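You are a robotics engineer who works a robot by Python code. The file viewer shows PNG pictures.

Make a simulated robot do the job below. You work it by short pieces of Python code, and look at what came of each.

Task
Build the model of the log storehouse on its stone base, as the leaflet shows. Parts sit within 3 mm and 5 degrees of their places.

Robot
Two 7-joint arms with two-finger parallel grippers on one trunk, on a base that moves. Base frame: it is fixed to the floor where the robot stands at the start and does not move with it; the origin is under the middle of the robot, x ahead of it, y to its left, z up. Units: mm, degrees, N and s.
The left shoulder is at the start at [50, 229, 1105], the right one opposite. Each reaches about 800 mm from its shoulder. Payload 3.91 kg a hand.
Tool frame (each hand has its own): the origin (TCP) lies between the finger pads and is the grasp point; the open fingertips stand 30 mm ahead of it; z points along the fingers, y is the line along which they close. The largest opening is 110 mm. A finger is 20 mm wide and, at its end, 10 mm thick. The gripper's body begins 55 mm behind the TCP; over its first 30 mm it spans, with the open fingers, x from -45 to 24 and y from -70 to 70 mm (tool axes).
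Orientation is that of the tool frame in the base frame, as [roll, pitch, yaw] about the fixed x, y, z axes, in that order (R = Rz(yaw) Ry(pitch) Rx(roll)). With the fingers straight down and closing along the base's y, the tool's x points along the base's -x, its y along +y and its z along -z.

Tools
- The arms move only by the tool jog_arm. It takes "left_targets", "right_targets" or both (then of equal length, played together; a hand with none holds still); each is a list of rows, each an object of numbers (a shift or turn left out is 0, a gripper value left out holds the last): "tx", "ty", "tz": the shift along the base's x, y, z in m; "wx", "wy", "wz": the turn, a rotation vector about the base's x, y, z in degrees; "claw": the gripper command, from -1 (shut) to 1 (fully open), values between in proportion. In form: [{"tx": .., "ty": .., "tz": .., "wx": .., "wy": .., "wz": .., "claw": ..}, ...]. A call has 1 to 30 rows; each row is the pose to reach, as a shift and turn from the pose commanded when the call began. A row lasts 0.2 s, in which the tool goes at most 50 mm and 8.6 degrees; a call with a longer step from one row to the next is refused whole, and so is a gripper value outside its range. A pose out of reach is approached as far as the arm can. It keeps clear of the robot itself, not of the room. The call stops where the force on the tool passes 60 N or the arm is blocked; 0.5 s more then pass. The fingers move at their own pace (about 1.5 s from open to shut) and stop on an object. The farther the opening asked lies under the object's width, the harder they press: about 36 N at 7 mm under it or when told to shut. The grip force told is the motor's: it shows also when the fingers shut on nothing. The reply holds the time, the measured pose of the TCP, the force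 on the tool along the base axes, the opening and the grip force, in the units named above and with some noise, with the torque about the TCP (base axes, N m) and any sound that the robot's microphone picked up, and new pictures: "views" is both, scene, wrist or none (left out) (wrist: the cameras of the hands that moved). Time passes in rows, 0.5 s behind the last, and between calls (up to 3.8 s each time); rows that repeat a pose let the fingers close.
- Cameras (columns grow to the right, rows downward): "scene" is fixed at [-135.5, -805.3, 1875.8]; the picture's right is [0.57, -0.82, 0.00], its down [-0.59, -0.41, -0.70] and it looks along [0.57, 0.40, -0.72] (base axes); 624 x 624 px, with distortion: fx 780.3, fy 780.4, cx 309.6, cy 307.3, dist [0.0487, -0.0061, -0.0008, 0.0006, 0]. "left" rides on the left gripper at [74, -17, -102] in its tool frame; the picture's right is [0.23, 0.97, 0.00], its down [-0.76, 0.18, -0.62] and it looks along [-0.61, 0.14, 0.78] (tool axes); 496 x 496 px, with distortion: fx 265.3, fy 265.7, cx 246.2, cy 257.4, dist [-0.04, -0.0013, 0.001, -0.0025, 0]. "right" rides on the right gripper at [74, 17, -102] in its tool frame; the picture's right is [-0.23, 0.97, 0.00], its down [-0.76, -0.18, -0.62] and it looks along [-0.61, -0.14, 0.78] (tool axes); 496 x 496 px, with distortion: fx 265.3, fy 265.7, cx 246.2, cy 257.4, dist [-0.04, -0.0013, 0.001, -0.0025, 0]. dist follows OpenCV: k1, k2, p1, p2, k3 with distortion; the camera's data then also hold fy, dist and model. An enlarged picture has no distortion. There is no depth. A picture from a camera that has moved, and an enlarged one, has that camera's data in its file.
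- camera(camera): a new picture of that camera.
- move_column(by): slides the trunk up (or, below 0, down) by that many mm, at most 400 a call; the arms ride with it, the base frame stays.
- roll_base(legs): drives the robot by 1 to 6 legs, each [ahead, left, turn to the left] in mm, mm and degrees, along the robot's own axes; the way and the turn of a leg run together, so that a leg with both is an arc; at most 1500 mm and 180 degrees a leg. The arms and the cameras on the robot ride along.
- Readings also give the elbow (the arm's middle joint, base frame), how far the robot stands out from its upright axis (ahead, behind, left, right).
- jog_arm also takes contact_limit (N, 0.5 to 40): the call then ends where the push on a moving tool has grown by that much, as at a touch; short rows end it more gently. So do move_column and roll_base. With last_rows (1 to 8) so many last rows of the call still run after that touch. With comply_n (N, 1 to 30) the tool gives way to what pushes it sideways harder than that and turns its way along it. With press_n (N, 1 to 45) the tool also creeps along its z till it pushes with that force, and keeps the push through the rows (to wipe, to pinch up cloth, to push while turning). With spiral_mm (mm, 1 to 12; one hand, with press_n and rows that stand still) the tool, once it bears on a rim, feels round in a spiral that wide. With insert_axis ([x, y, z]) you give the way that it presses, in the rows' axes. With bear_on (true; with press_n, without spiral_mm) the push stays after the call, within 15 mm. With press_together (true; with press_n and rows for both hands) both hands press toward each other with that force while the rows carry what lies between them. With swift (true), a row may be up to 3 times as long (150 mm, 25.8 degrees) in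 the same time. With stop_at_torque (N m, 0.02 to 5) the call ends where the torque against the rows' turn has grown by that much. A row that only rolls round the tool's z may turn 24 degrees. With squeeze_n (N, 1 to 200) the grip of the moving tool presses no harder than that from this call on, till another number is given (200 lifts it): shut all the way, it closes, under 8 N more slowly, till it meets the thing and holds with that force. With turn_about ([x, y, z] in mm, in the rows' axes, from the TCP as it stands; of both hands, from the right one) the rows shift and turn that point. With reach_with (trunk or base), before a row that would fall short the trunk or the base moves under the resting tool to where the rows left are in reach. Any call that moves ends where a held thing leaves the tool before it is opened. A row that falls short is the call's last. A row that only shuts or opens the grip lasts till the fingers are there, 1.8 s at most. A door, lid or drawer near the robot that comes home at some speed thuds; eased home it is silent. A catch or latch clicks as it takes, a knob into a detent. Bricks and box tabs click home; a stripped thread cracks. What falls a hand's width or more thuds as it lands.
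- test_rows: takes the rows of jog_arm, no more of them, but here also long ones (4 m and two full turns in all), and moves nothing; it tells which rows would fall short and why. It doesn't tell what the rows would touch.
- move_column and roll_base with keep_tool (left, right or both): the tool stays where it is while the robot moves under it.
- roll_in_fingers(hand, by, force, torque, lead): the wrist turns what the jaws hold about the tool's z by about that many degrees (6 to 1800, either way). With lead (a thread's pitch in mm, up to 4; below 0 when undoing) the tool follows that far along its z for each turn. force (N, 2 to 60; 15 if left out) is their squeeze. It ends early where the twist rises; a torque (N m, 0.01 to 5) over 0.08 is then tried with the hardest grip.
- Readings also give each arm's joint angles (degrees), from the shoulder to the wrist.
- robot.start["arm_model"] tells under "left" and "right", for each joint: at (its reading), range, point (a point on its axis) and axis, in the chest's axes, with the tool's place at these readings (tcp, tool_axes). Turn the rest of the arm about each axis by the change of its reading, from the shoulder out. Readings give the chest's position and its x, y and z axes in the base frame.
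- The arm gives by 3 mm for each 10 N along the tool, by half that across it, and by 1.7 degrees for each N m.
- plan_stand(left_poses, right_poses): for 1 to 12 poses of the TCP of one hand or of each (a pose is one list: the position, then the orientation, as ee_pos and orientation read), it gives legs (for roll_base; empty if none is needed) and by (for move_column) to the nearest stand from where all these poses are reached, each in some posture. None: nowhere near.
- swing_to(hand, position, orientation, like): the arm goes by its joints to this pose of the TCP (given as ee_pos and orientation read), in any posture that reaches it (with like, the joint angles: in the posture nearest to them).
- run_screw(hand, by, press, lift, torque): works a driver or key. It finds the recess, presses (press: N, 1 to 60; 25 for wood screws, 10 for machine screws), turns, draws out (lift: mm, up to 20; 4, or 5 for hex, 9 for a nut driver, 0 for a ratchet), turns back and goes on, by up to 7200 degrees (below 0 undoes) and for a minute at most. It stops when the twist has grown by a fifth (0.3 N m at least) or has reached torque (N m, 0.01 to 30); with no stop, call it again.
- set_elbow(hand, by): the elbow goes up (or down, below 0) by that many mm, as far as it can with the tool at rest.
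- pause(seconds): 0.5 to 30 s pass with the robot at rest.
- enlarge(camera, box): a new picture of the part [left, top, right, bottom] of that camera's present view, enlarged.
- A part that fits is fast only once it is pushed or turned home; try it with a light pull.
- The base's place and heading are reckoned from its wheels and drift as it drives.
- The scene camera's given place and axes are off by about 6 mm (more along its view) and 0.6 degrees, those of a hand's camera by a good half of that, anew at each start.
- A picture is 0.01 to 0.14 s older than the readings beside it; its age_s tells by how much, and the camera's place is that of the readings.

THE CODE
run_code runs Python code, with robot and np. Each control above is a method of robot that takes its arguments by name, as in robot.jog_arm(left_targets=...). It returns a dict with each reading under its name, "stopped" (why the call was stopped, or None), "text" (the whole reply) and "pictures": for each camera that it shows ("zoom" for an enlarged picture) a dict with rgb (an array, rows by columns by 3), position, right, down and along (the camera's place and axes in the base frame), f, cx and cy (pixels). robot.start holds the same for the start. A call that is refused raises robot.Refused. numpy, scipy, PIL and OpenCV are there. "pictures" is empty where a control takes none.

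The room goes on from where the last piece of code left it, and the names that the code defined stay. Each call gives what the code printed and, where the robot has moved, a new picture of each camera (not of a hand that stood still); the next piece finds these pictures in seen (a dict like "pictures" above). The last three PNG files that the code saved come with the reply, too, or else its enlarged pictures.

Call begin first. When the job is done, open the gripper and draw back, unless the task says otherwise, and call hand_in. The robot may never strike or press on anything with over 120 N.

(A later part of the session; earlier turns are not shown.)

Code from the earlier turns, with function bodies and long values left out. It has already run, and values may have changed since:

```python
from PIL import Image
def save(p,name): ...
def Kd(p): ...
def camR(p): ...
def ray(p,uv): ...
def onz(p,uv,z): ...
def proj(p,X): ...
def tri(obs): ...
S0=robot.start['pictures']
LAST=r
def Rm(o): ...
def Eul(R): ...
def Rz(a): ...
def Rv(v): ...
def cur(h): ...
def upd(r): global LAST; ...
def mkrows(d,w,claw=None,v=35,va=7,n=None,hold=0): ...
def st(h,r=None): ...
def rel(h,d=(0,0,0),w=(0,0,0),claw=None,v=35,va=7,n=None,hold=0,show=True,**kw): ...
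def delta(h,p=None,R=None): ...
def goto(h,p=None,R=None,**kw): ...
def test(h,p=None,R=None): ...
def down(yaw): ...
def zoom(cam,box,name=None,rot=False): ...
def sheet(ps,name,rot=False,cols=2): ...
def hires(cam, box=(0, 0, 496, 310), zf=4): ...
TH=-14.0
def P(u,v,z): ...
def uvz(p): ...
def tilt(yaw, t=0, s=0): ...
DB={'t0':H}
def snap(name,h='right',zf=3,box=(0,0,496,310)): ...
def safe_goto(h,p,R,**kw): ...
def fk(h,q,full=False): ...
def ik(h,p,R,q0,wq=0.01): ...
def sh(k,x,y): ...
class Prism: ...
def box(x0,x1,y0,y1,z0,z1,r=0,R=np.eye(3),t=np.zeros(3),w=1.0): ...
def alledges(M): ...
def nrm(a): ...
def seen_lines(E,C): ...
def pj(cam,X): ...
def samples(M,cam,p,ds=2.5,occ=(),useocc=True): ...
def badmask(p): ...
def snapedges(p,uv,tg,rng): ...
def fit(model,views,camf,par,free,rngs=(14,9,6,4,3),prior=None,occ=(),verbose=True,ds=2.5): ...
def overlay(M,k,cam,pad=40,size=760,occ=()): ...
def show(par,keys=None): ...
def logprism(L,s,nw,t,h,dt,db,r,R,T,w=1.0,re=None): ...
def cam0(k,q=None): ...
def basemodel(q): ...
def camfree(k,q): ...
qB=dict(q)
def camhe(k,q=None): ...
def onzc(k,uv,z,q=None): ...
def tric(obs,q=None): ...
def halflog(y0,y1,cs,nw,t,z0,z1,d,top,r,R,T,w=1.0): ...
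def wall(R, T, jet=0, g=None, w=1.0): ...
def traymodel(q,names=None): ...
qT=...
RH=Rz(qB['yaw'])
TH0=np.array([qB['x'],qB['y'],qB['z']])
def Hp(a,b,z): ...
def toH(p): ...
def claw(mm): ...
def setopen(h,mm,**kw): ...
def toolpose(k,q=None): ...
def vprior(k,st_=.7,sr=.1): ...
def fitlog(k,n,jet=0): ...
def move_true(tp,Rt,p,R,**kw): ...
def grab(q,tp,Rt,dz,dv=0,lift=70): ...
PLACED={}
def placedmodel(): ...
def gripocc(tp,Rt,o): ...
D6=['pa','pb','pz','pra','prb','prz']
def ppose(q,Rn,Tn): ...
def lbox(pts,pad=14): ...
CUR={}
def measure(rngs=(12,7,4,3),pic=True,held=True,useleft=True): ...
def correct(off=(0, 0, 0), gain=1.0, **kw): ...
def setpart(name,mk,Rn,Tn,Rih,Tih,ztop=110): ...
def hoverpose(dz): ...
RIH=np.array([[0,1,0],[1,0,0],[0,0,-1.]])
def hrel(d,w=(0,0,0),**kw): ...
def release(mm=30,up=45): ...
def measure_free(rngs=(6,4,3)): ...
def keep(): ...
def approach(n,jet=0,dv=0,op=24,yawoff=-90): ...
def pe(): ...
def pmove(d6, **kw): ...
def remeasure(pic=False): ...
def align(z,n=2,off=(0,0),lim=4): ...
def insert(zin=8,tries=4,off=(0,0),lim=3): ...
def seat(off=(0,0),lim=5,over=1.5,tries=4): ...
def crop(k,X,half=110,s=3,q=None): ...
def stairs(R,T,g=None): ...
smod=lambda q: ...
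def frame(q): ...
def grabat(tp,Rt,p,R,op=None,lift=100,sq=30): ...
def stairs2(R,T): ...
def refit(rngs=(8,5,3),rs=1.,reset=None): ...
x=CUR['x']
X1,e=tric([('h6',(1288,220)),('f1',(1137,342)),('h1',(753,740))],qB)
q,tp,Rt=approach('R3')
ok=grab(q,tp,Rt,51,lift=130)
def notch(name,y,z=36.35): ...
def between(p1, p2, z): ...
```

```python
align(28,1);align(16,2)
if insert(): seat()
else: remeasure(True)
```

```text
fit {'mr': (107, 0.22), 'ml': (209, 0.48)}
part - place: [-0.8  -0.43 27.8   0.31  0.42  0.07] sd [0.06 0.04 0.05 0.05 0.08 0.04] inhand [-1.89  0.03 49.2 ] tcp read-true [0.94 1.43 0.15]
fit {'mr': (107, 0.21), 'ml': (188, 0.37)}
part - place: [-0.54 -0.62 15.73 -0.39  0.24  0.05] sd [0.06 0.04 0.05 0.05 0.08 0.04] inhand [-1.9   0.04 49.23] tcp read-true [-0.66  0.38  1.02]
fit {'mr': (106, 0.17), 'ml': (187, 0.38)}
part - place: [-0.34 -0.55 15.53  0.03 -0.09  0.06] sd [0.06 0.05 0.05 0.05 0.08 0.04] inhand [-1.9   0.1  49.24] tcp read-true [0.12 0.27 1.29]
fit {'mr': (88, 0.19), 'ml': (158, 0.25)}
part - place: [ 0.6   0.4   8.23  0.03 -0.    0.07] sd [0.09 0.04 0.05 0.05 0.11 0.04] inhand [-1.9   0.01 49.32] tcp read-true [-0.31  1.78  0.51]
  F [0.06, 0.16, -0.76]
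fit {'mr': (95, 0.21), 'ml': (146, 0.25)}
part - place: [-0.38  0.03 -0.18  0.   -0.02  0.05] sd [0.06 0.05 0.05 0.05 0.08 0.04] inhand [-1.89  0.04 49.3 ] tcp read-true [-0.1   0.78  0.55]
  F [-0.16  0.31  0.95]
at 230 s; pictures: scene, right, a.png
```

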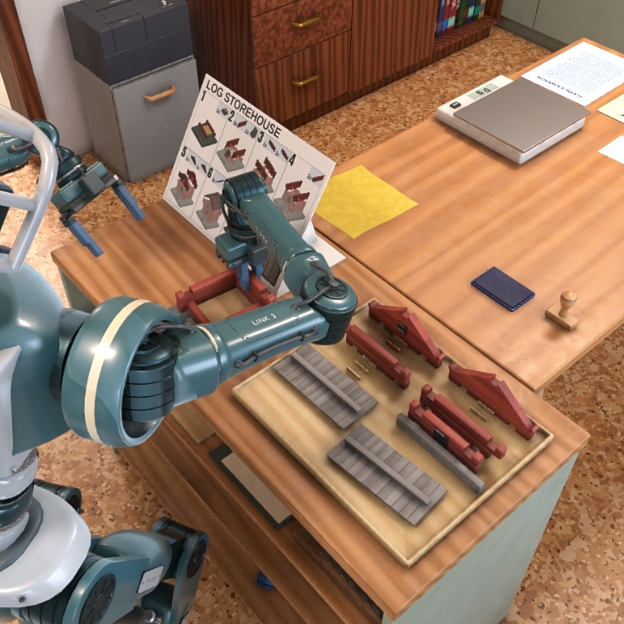

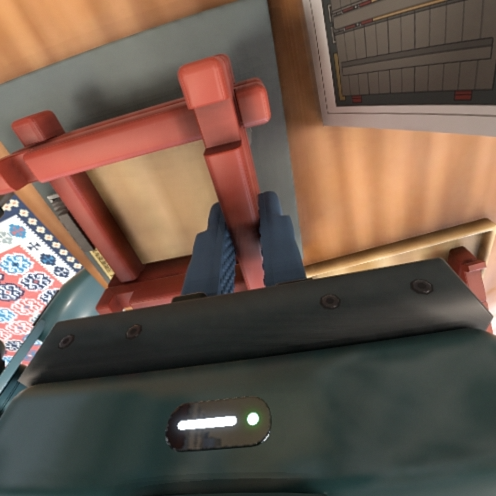

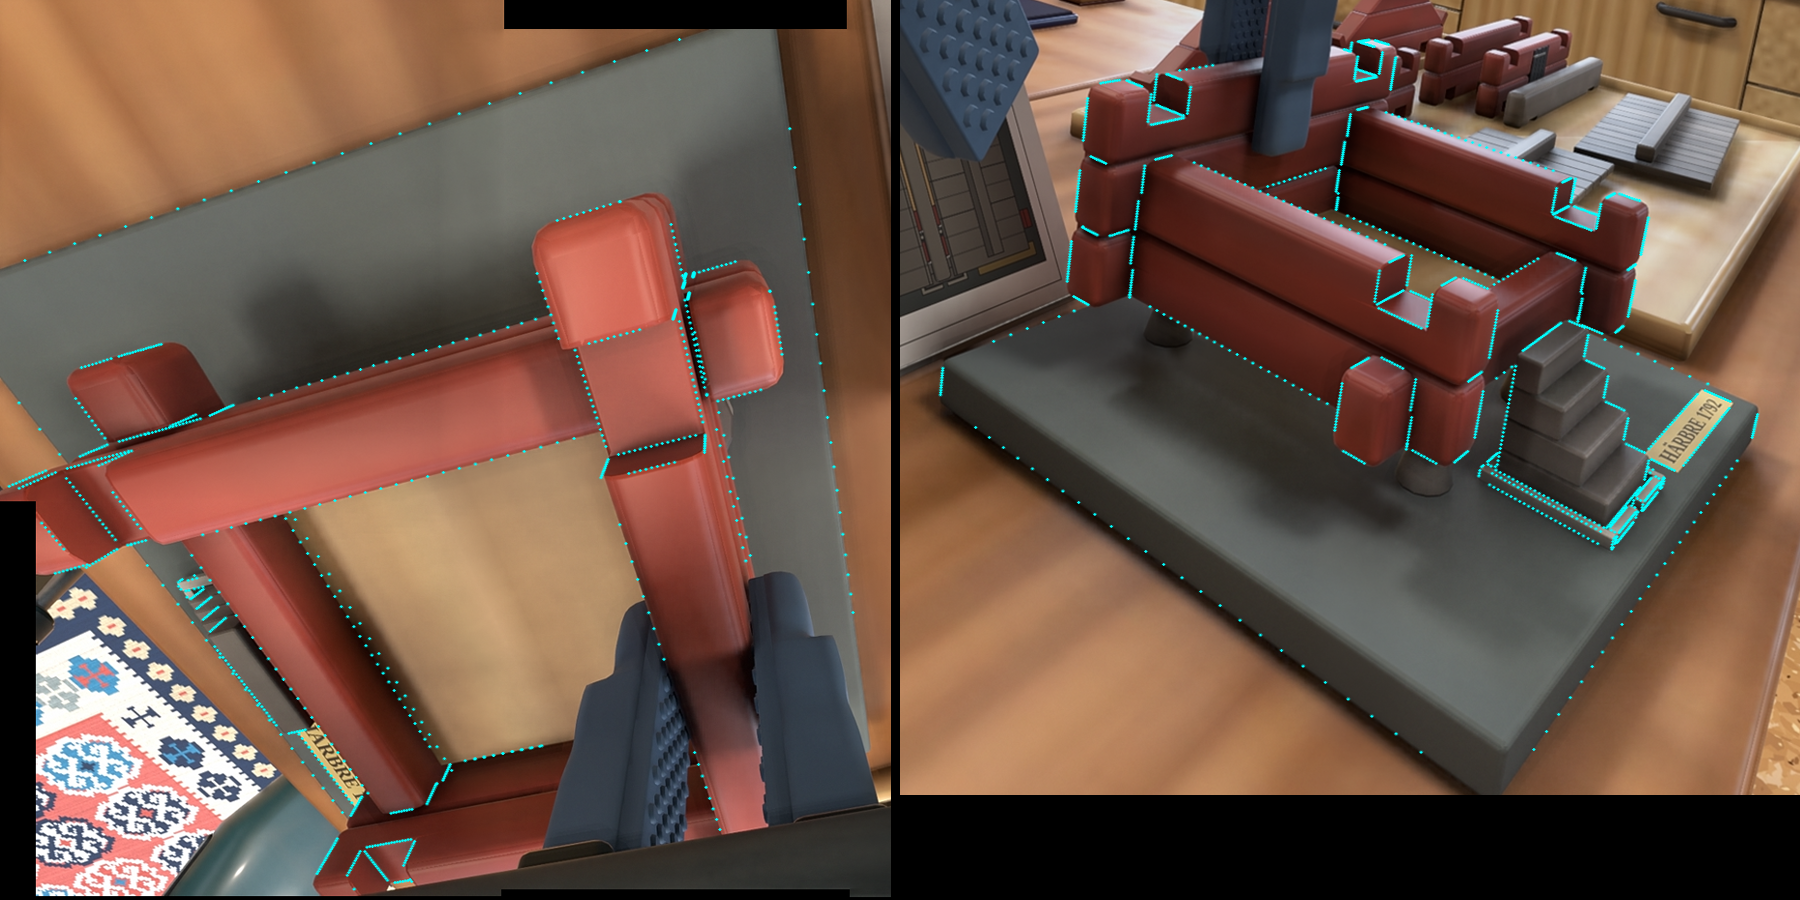

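```python
release(28,60);measure_free();keep()
Image.fromarray(DB['t3']['rgb']).crop((460,120,1200,660)).resize((1480,1080),Image.BICUBIC).save('b.png')
Image.fromarray(DB['t7']['rgb']).crop((520,640,1080,920)).resize((1680,840),Image.BICUBIC).save('c.png')
```

```text
right t 230.4 pos [693.0, -110.8, 865.2] ori [179.9, 0.1, 69.6] F [0.0, 0.3, 0.3] T [0.01, 0.02, 0.0] open 28.3 grip 0.1 stopped None
right t 233.2 pos [694.5, -111.9, 925.2] ori [179.9, 0.0, 69.6] F [-0.6, 0.1, 0.4] T [0.02, -0.03, 0.02] open 28.3 grip 0.0 stopped None
fit {'mr': (187, 0.41), 'ml': (168, 0.4)}
part - place: [ 0.65  0.07 -0.21 -0.   -1.23  0.04] sd [0.07 0.05 0.05 0.05 0.1  0.04] inhand [-1.89  0.04 49.3 ] tcp read-true [0.07 0.49 0.25]
at 234 s; pictures: scene, right, a.png, b.png, c.png
```

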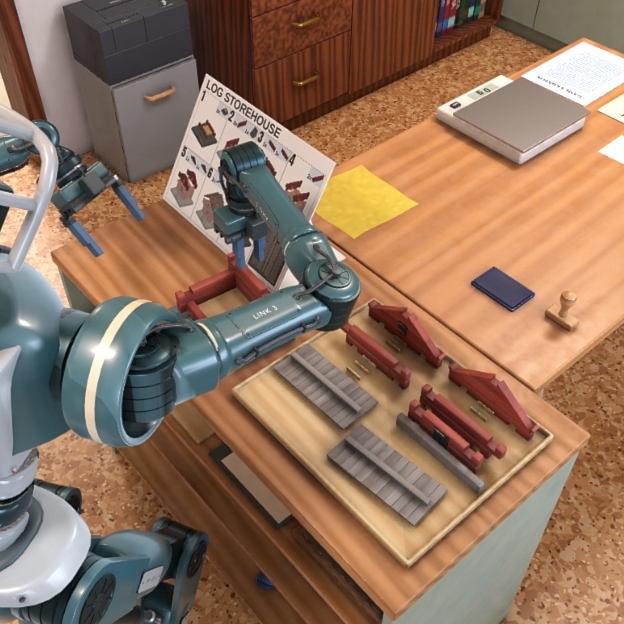

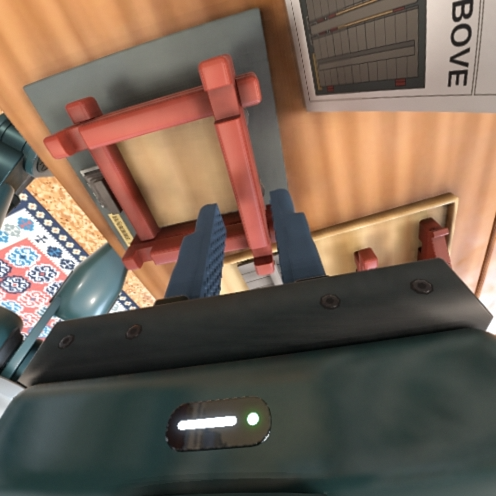

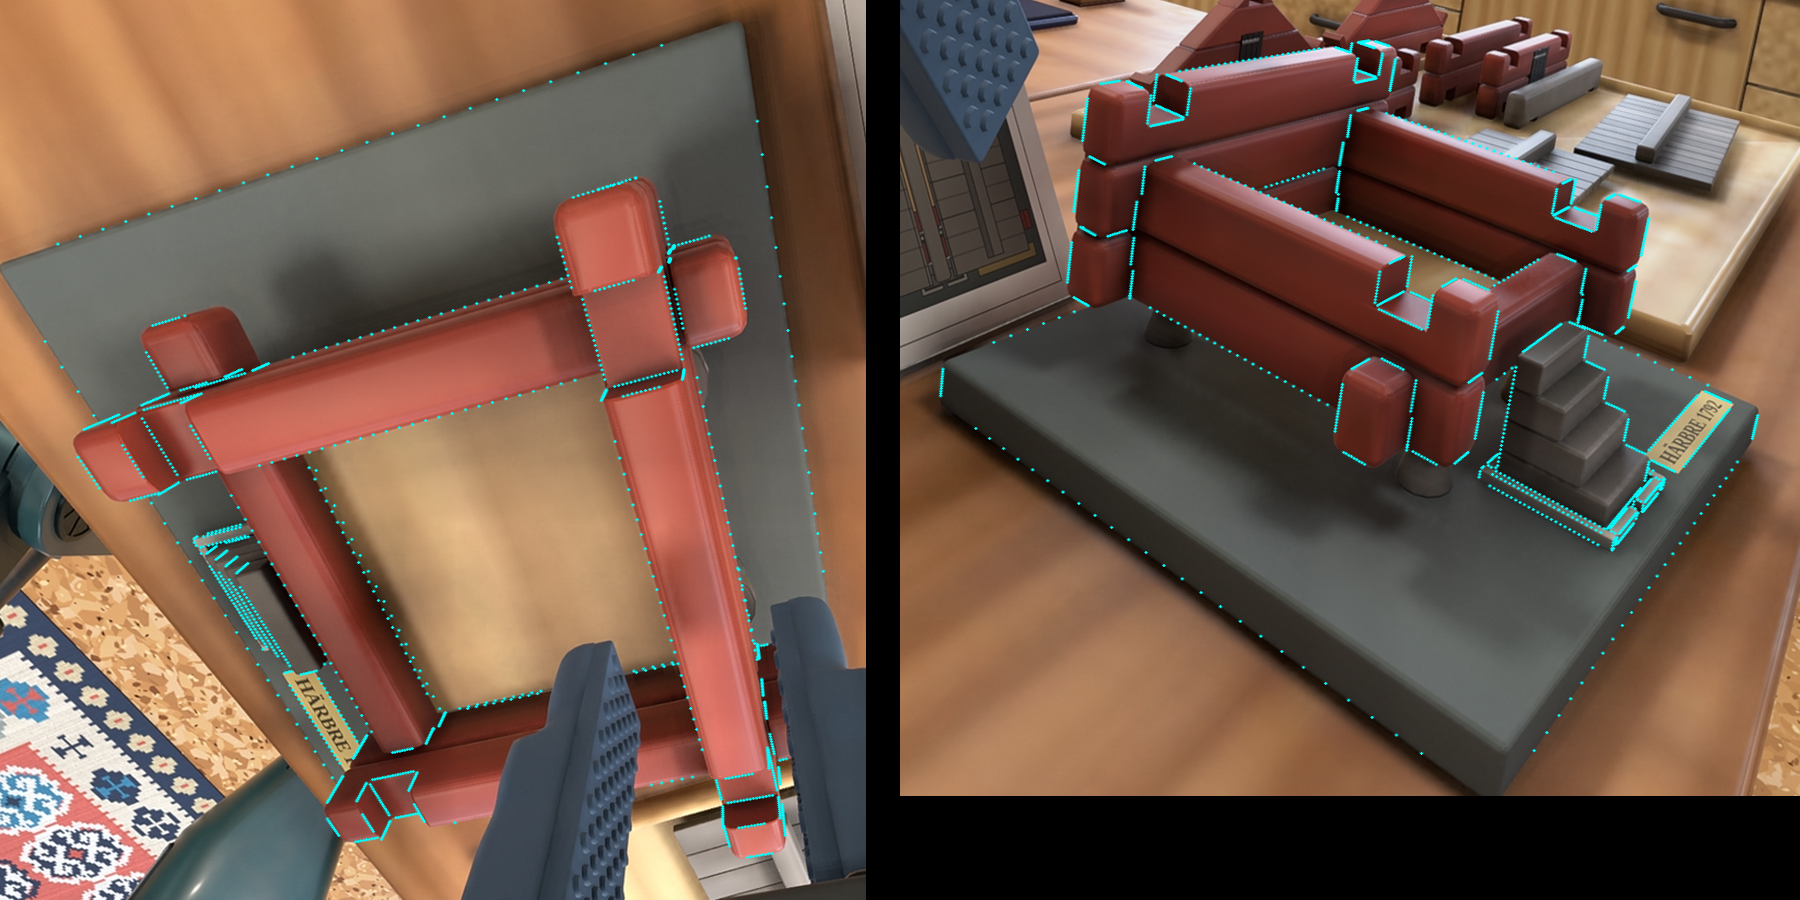

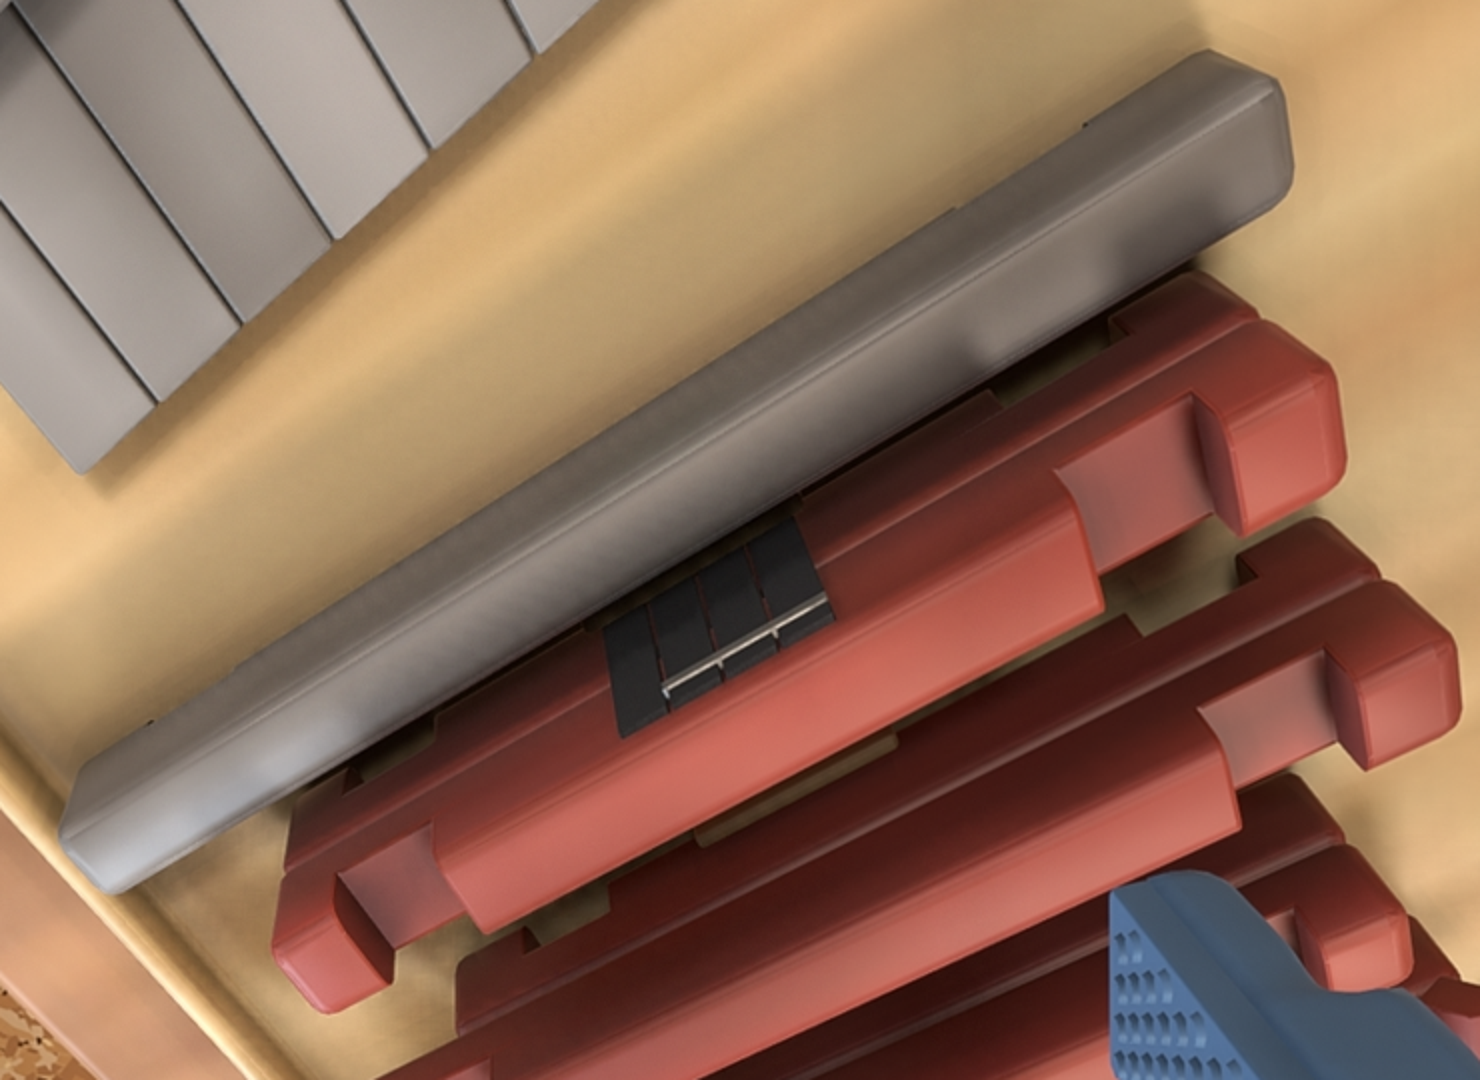

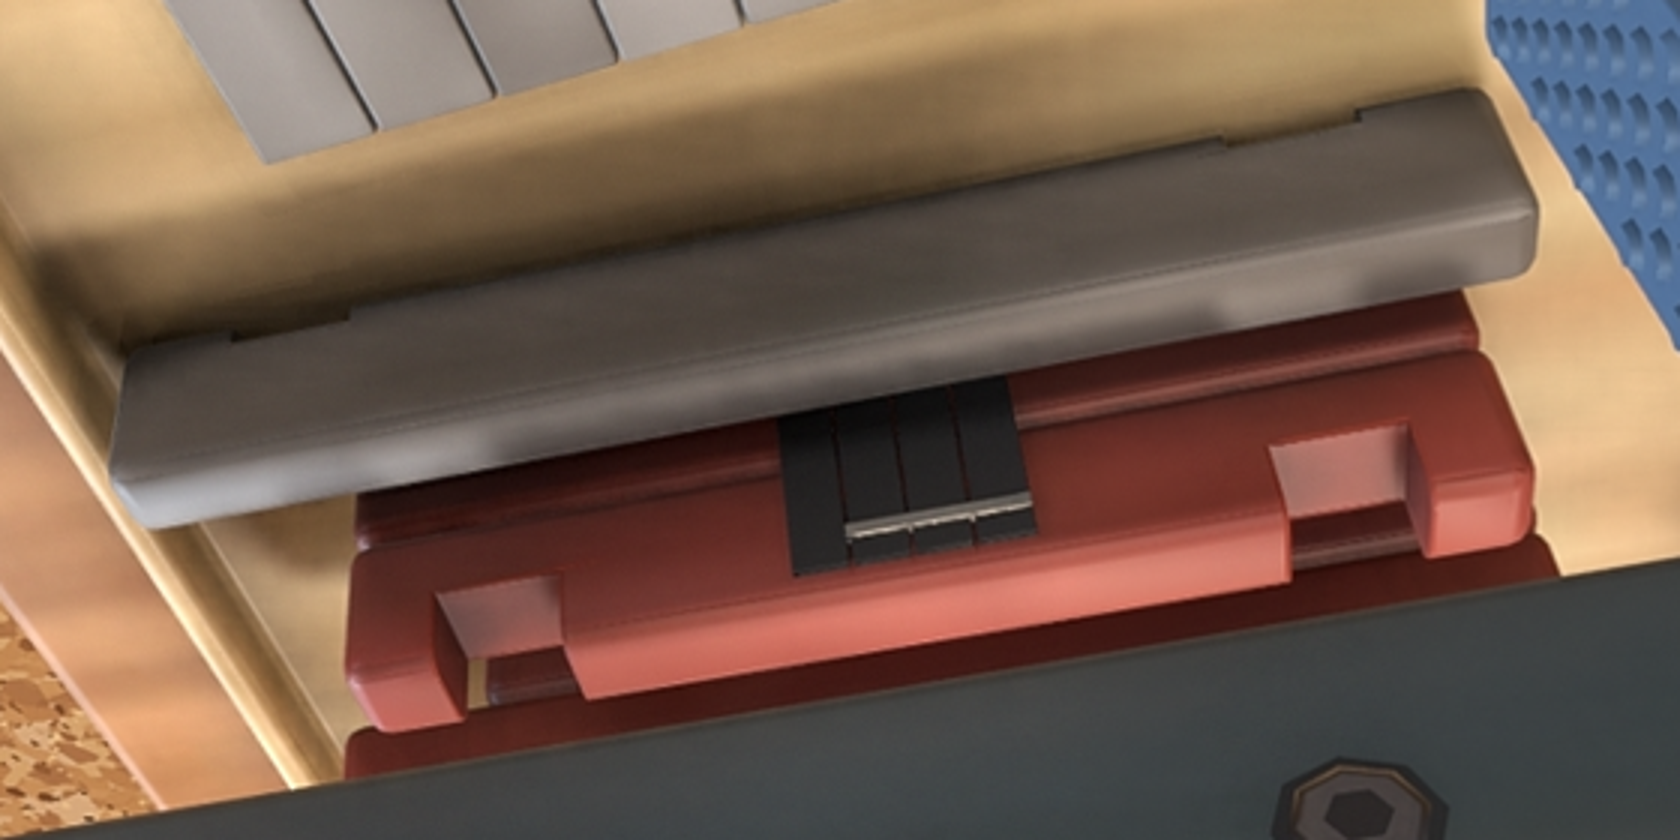

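```python
CUR['Rp'],CUR['Tp']=ppose(dict(zip(D6,(-.38,.05,-.2,0,0,.05))),CUR['Rn'],CUR['Tn']);keep()
def ridge(R,T,g=None):
    g=g or GR;L,s,nw,d,h,r=g['RL'],g['Rs'],g['Rnw'],g['Rd'],g['Rh'],g['Rr']
    m=halflog(-L/2,L/2,[-s/2,s/2],nw,g['Rt'],0,h,d,False,r,R,T);rs=np.array(m.rs);rs[-2]=r;m.rs=rs;return [m]
a=onzc('t7',(520+232/3,640+340/3),754.3);b=onzc('t7',(520+350/3,640+318/3),754.3);c=onzc('t7',(520+1222/3,640+137/3),754.3);d=onzc('t7',(520+1357/3,640+110/3),754.3)
print([uvz(x) for x in (a,b,c,d)])
q=dict(qT);prr=vprior('t7',1.5,.1);q.update({k:0 for k in prr});q.update(RL=180,Rs=135.2,Rnw=18,Rd=3,Rh=26,Rr=3,Rt=14,ru=uvz((a+d)/2)[0]+7,rv=uvz((a+d)/2)[1],ra=0)
rmod=lambda q:ridge(Rz(TH+q['ra']),P(q['ru'],q['rv'],q['zt']),q)
RV=['t0','t2','t3','t4','t5','t7'];TM=traymodel(qT)
q=fit(lambda q:traymodel(q,['R1','R2','L1']),['t7'],camhe,q,list(prr),rngs=(12,6,3),prior=prr,occ=rmod(q))
qR=fit(rmod,RV,camhe,q,['ru','rv','ra','RL','Rh','Rt'],rngs=(20,12,8),occ=TM)
qR=fit(rmod,RV,camhe,qR,['ru','rv','ra','RL','Rh','Rt','Rs','Rnw','Rd','Rr'],rngs=(6,4,3),occ=TM,ds=1.5);show(qR,['ru','rv','ra','RL','Rh','Rt','Rs','Rnw','Rd','Rr'])
sheet([overlay(rmod(qR),k,camhe(k,qR),size=800,occ=TM) for k in ('t2','t3','t5','t7')],'a.png')
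```

```text
[array([ 727.43, -482.2 ,  754.3 ]), array([ 727.8 , -465.01,  754.3 ]), array([ 727.12, -345.25,  754.3 ]), array([ 727.2 , -327.96,  754.3 ])]
fit {'t7': (163, 0.11)}
fit {'t0': (104, 0.29), 't2': (104, 0.44), 't3': (104, 0.2), 't4': (67, 0.25), 't5': (95, 0.8), 't7': (103, 0.37)}
fit {'t0': (132, 0.31), 't2': (132, 0.11), 't3': (132, 0.13), 't4': (80, 0.15), 't5': (119, 0.19), 't7': (130, 0.15)}
{'RL': 186.47, 'Rs': 135.32, 'Rnw': 17.46, 'Rd': 5.22, 'Rh': 25.92, 'Rr': 3.86, 'Rt': 14.04, 'ru': 730.01, 'rv': -403.48, 'ra': -0.45}
at 234 s; pictures: a.png
```

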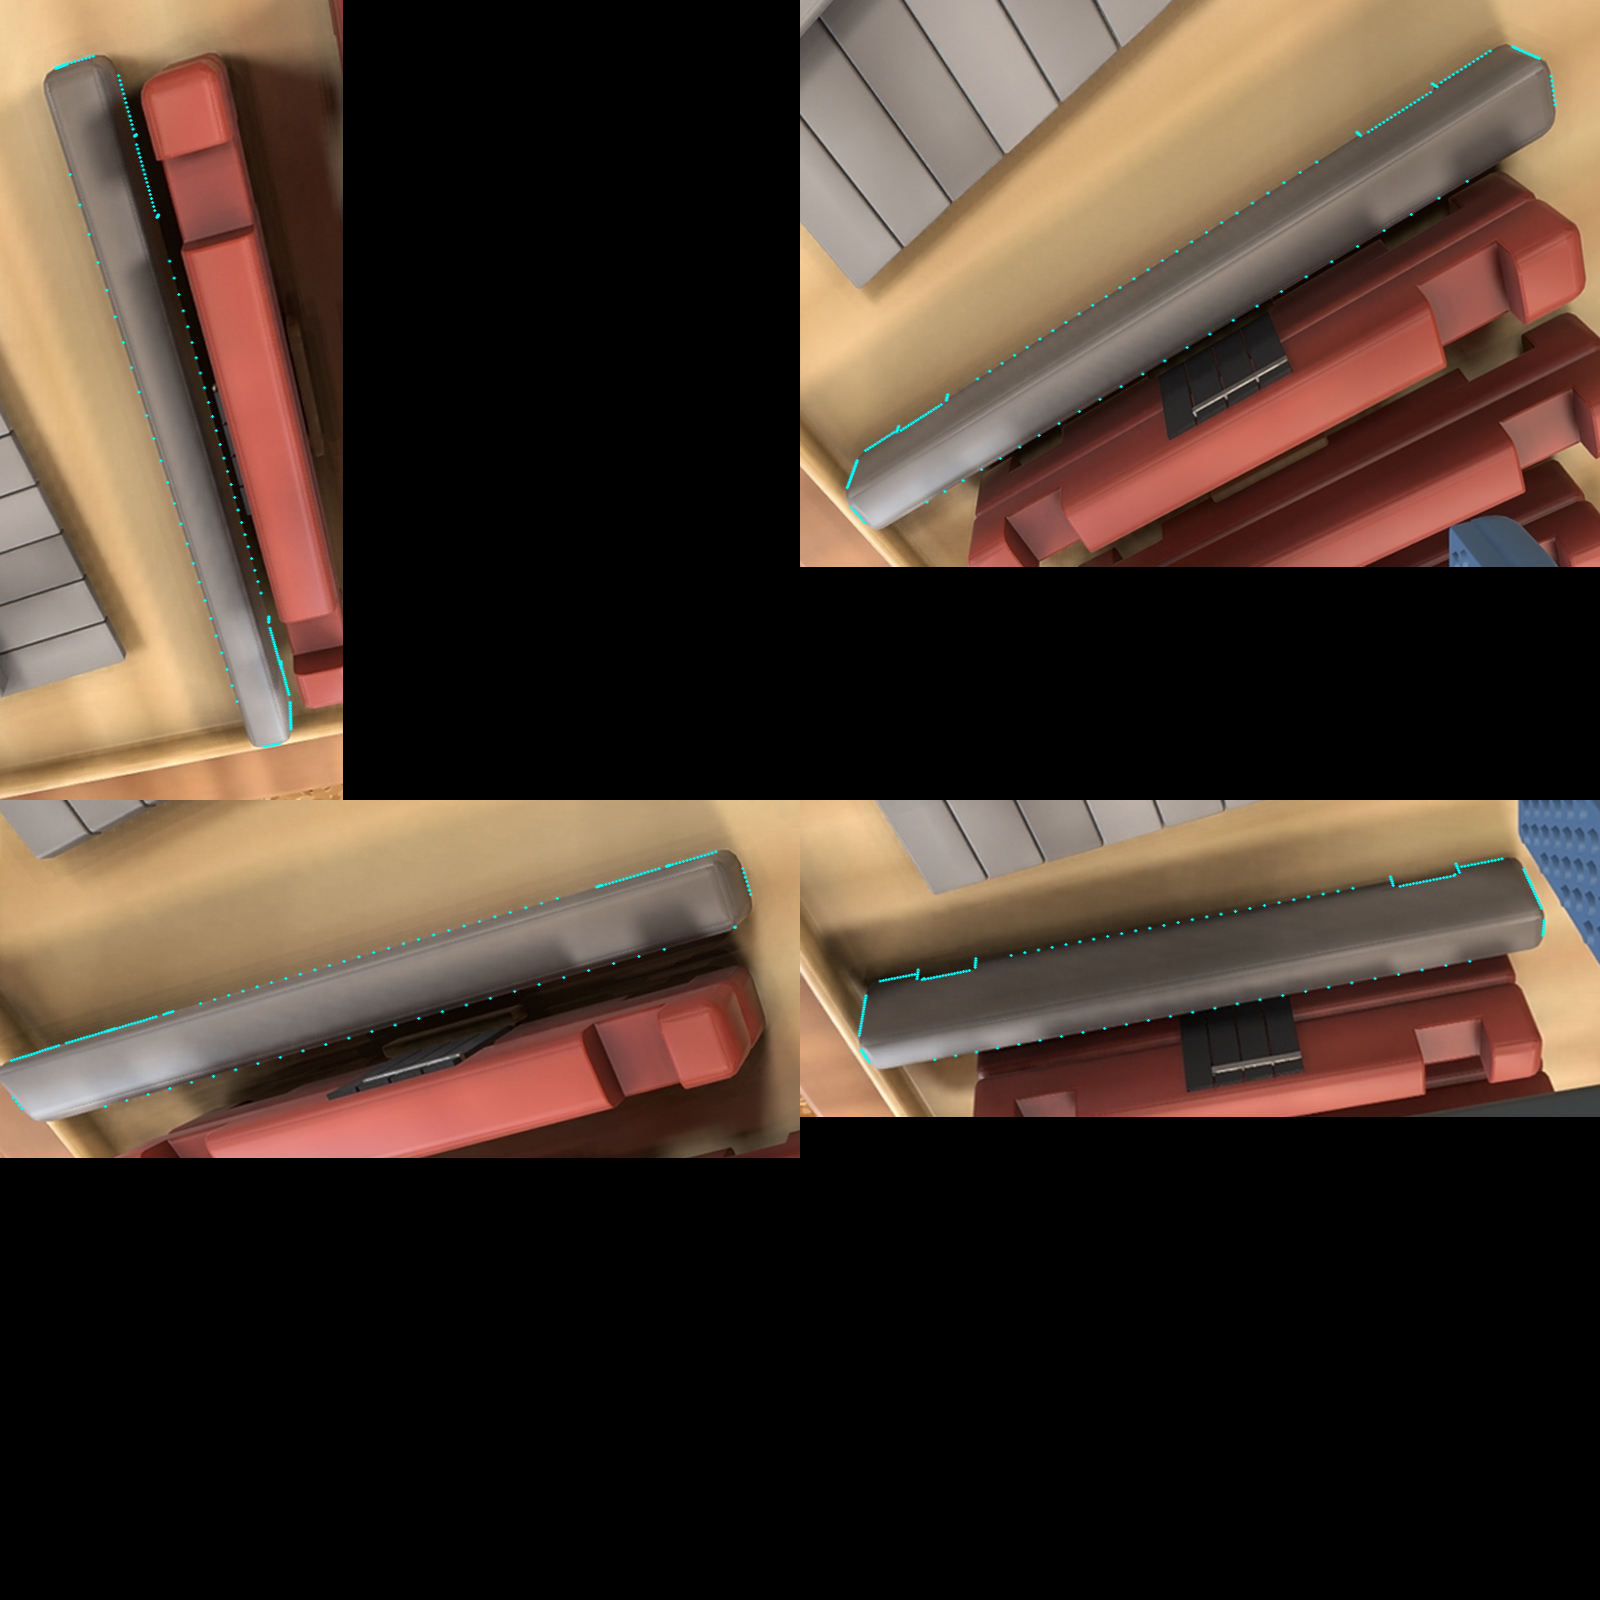

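```python
GR={k:qR[k] for k in ['RL','Rh','Rt','Rs','Rnw','Rd','Rr']}
q,tp,Rt=approach('R1',op=26)
ok=grab(q,tp,Rt,60.5,lift=130)
if ok:
    Rn,Tn=between(notch('S1R',55.1),notch('S1L',55.1),49.75)
    setpart('FW',lambda R,T:wall(R,T),Rn,Tn,RIH,(0,0,60.5),ztop=140)
    goto('right',*hoverpose(85),v=25,va=6)
    goto('right',*hoverpose(36),v=15)
    measure()
```

```text
right t 239.2 pos [636.5, -564.8, 850.2] ori [179.8, 0.0, 75.5] F [0.5, 0.1, -0.3] T [0.03, 0.01, 0.01] open 26.5 grip 0.1 stopped None
g1 tcp uvz [ 754.33 -394.02  850.7 ] ori [179.8   0.   75.5] cam in tool [  73.87   16.79 -102.14] chest [144.4, -92.4, 1129.4]
fit {'g1': (178, 0.24)}
{'u': 754.3, 'v': -393.96, 'a': -0.45, 'z': 755.15}
tool [ 753.91 -394.47  851.79] [179.79   0.08  75.43]
right t 240.5 pos [637.1, -562.7, 849.9] ori [179.8, 0.0, 75.5] F [-0.7, -0.4, 0.6] T [0.02, 0.01, 0.02] open 26.5 grip 0.0 stopped None
right t 242.4 pos [638.3, -562.2, 814.1] ori [179.8, 0.0, 75.5] F [-0.2, 0.3, 0.1] T [0.01, -0.02, -0.02] open 26.5 grip 0.1 stopped None
right t 243.5 pos [638.5, -562.1, 813.9] ori [-179.9, 0.4, 75.5] F [-0.2, -0.1, -0.1] T [-0.04, 0.02, -0.02] open 15.4 grip 28.1 stopped None
right t 244.6 pos [637.6, -562.8, 825.8] ori [-179.9, 0.3, 75.5] F [-0.4, -0.4, 0.1] T [-0.02, 0.01, -0.02] open 15.4 grip 27.7 stopped None
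right t 246.6 pos [638.1, -563.5, 943.0] ori [-179.9, 0.3, 75.5] F [0.4, -1.3, 0.8] T [0.01, 0.0, -0.01] open 15.4 grip 27.4 stopped None
span 110.24294687056043 centre [-54.81  -0.35  62.13] yaw 89.77266445074963
right t 251.3 pos [589.9, -75.0, 961.7] ori [-179.9, -0.2, 69.1] F [0.5, -0.9, -0.4] T [0.0, -0.01, 0.03] open 15.4 grip 26.9 stopped None
right t 252.4 pos [588.7, -73.4, 911.7] ori [-179.9, -0.1, 69.1] F [1.0, -0.8, -0.4] T [-0.04, -0.03, -0.01] open 15.4 grip 27.7 stopped None
fit {'mr': (108, 0.24), 'ml': (182, 0.29)}
part - place: [-1.73 -0.48 36.94  0.55  0.3  -0.37] sd [0.04 0.05 0.05 0.05 0.07 0.03] inhand [-0.51  0.02 58.33] tcp read-true [0.54 1.41 0.54]
at 253 s; pictures: scene, right, a.png
```

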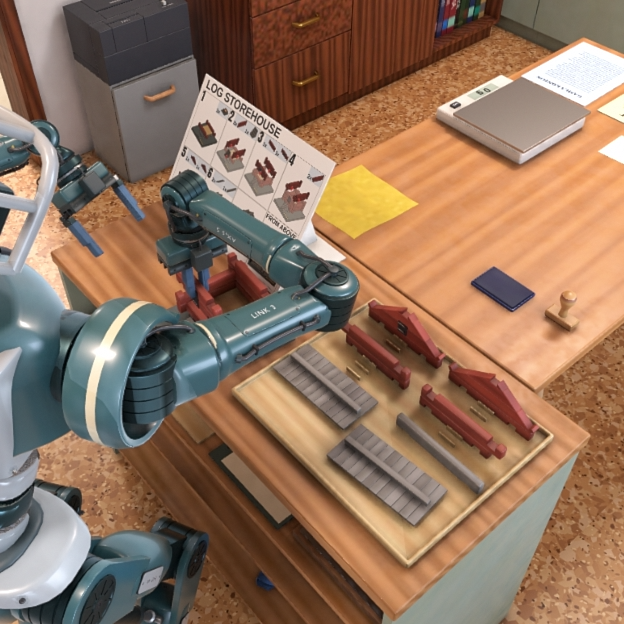

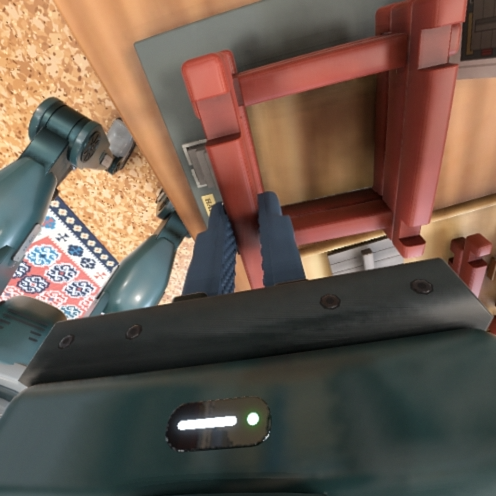

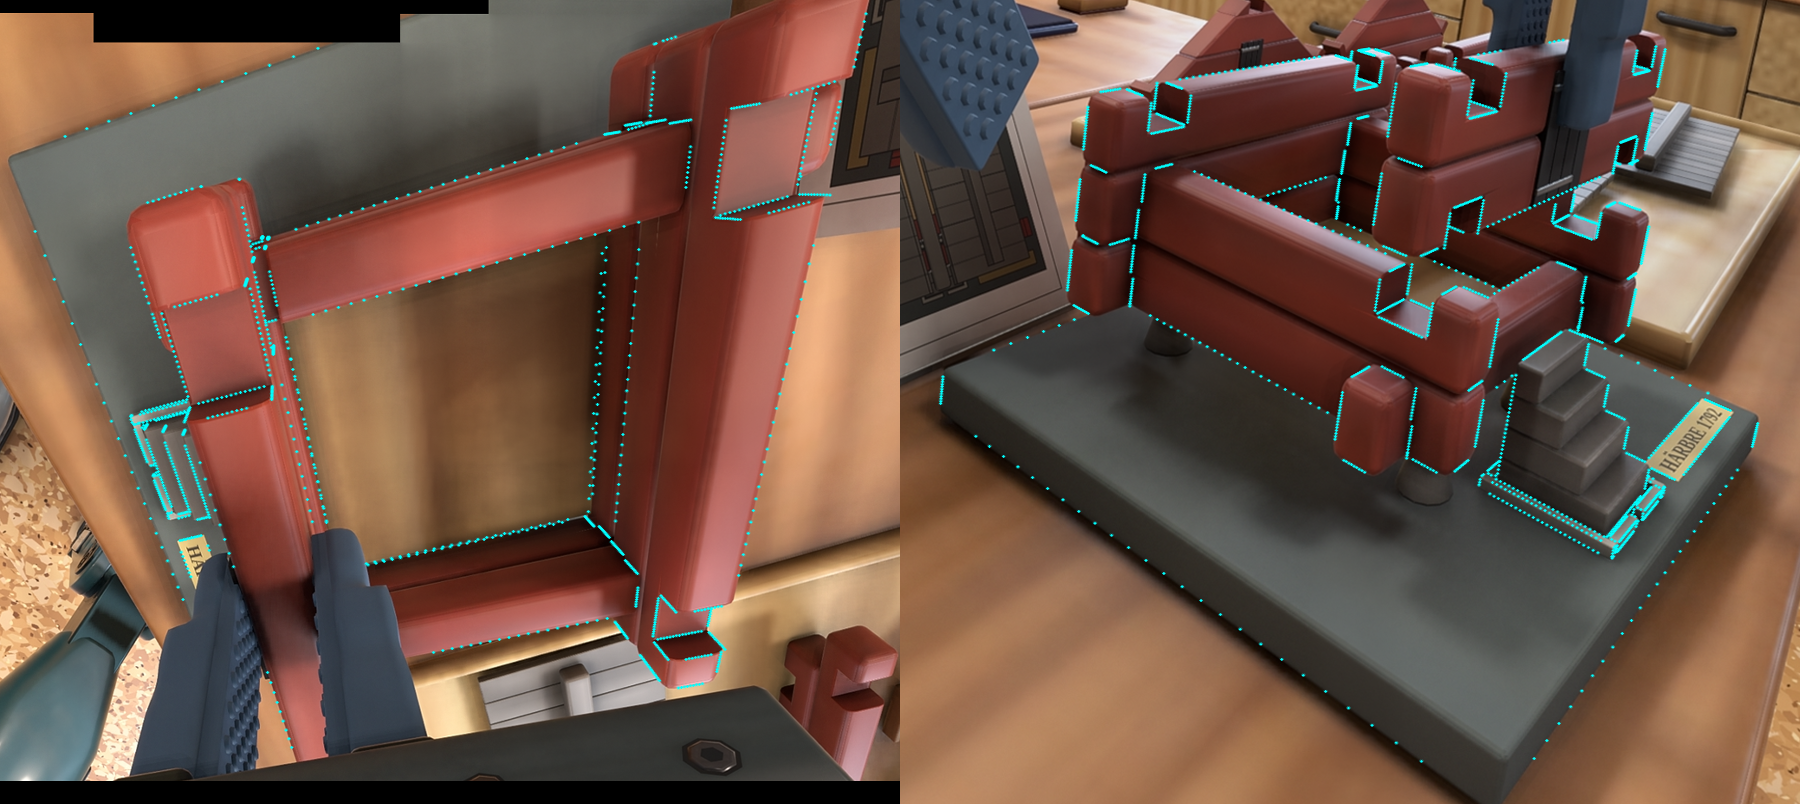

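```python
align(28,1);align(16,2)
if insert(): seat()
else: remeasure(True)
```

```text
fit {'mr': (109, 0.35), 'ml': (175, 0.39)}
part - place: [-0.07 -0.04 28.72 -0.11  0.    0.13] sd [0.05 0.05 0.05 0.05 0.08 0.03] inhand [-0.48  0.12 58.36] tcp read-true [-1.13  1.37  0.04]
fit {'mr': (107, 0.31), 'ml': (161, 0.33)}
part - place: [ 0.8  -0.04 15.95 -0.11  0.09  0.12] sd [0.05 0.05 0.06 0.06 0.08 0.03] inhand [-0.48  0.08 58.38] tcp read-true [-0.18  1.23 -0.01]
fit {'mr': (106, 0.31), 'ml': (161, 0.34)}
part - place: [ 0.81 -0.   16.01 -0.11  0.07  0.12] sd [0.05 0.05 0.06 0.06 0.08 0.03] inhand [-0.47  0.09 58.38] tcp read-true [-0.17  1.2   0.03]
fit {'mr': (102, 0.32), 'ml': (125, 0.43)}
part - place: [ 0.58 -0.06  8.84  0.28 -0.11  0.12] sd [0.05 0.06 0.07 0.07 0.08 0.03] inhand [-0.47  0.02 58.33] tcp read-true [ 0.82 -0.05  1.24]
  F [-0.23, -0.3, -0.36]
fit {'mr': (85, 0.26), 'ml': (114, 0.45)}
part - place: [ 0.51 -0.49  0.1  -0.1   0.02 -0.3 ] sd [0.06 0.07 0.08 0.08 0.09 0.04] inhand [-0.61  0.04 58.37] tcp read-true [-0.48  0.18  0.65]
  F [-1.02  0.96  2.56]
at 264 s; pictures: scene, right, a.png
```

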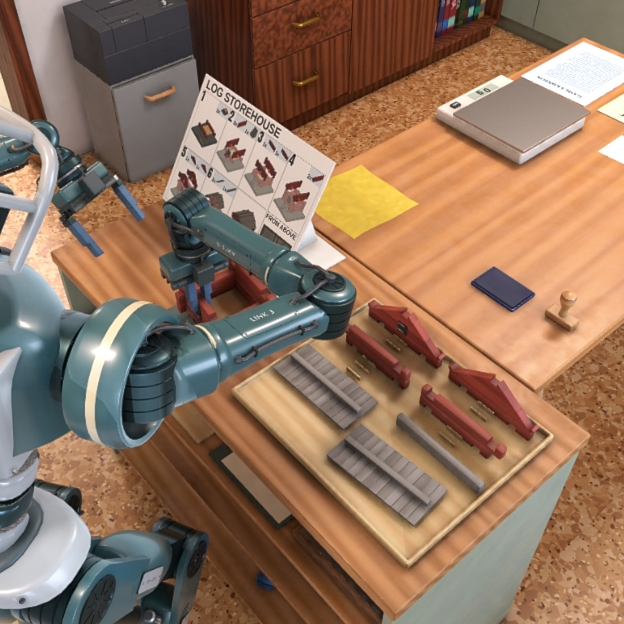

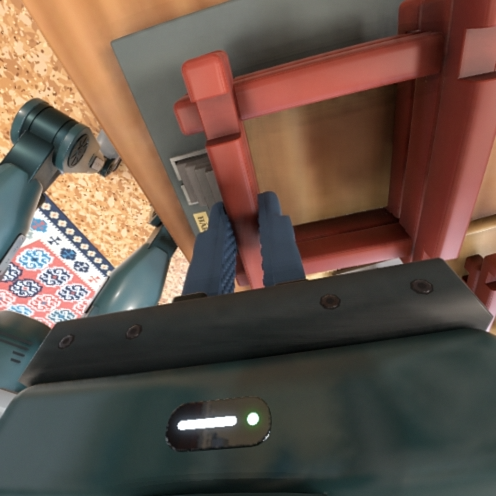

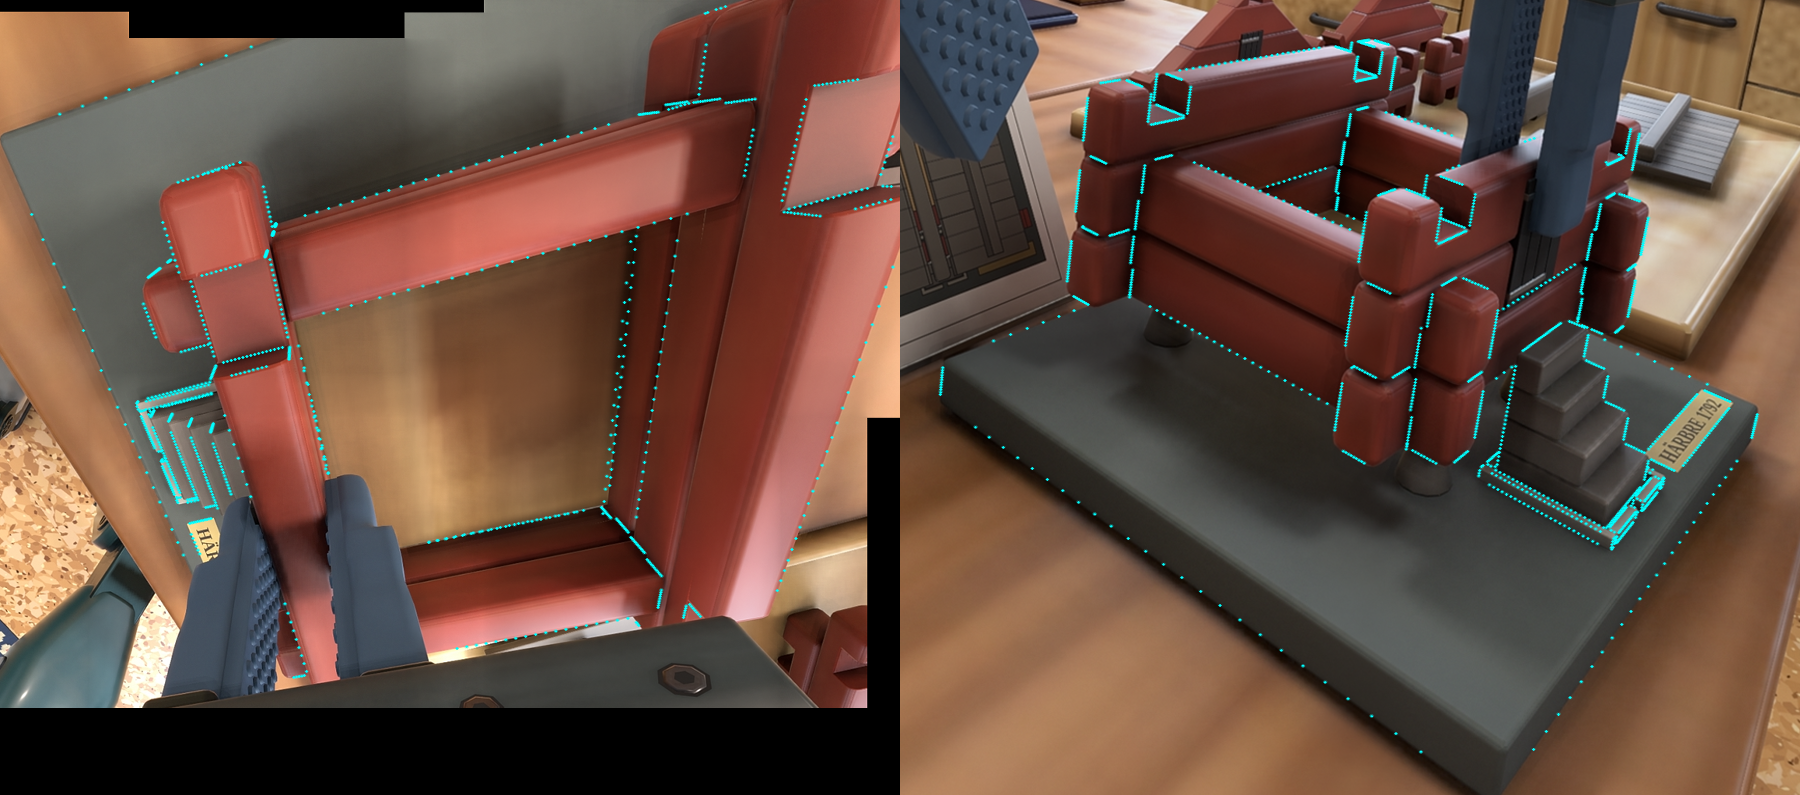

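```python
def nudge(tg,tol=.3,n=4,z=.4):
    for i in range(n):
        x=pe();d=np.array([tg[0],tg[1],z,0,0,tg[2]])-x
        if max(abs(d[0]),abs(d[1]))<tol and abs(d[5])<.2 and x[2]<1.2: return True
        pmove(d*.85,n=3,contact_limit=5,show=False);remeasure(True);print('  F',RH.T@np.array(LAST['right_mean force']))
    return False
print(nudge((-.3,.1,0.05)))
```

```text
fit {'mr': (91, 0.31), 'ml': (108, 0.55)}
part - place: [ 0.26 -0.34  0.25 -0.12 -0.36 -0.27] sd [0.06 0.07 0.08 0.08 0.09 0.04] inhand [-0.58  0.11 58.3 ] tcp read-true [-0.09  0.3   0.57]
  F [ 0.72 -0.73  2.81]
fit {'mr': (103, 0.23), 'ml': (109, 0.42)}
part - place: [-0.38  0.24  0.19 -0.06 -0.08  0.1 ] sd [0.06 0.06 0.08 0.08 0.08 0.04] inhand [-0.59 -0.   58.36] tcp read-true [ 0.23  0.58 -0.13]
  F [ 0.87 -0.93  4.68]
True
at 267 s; pictures: scene, a.png
```

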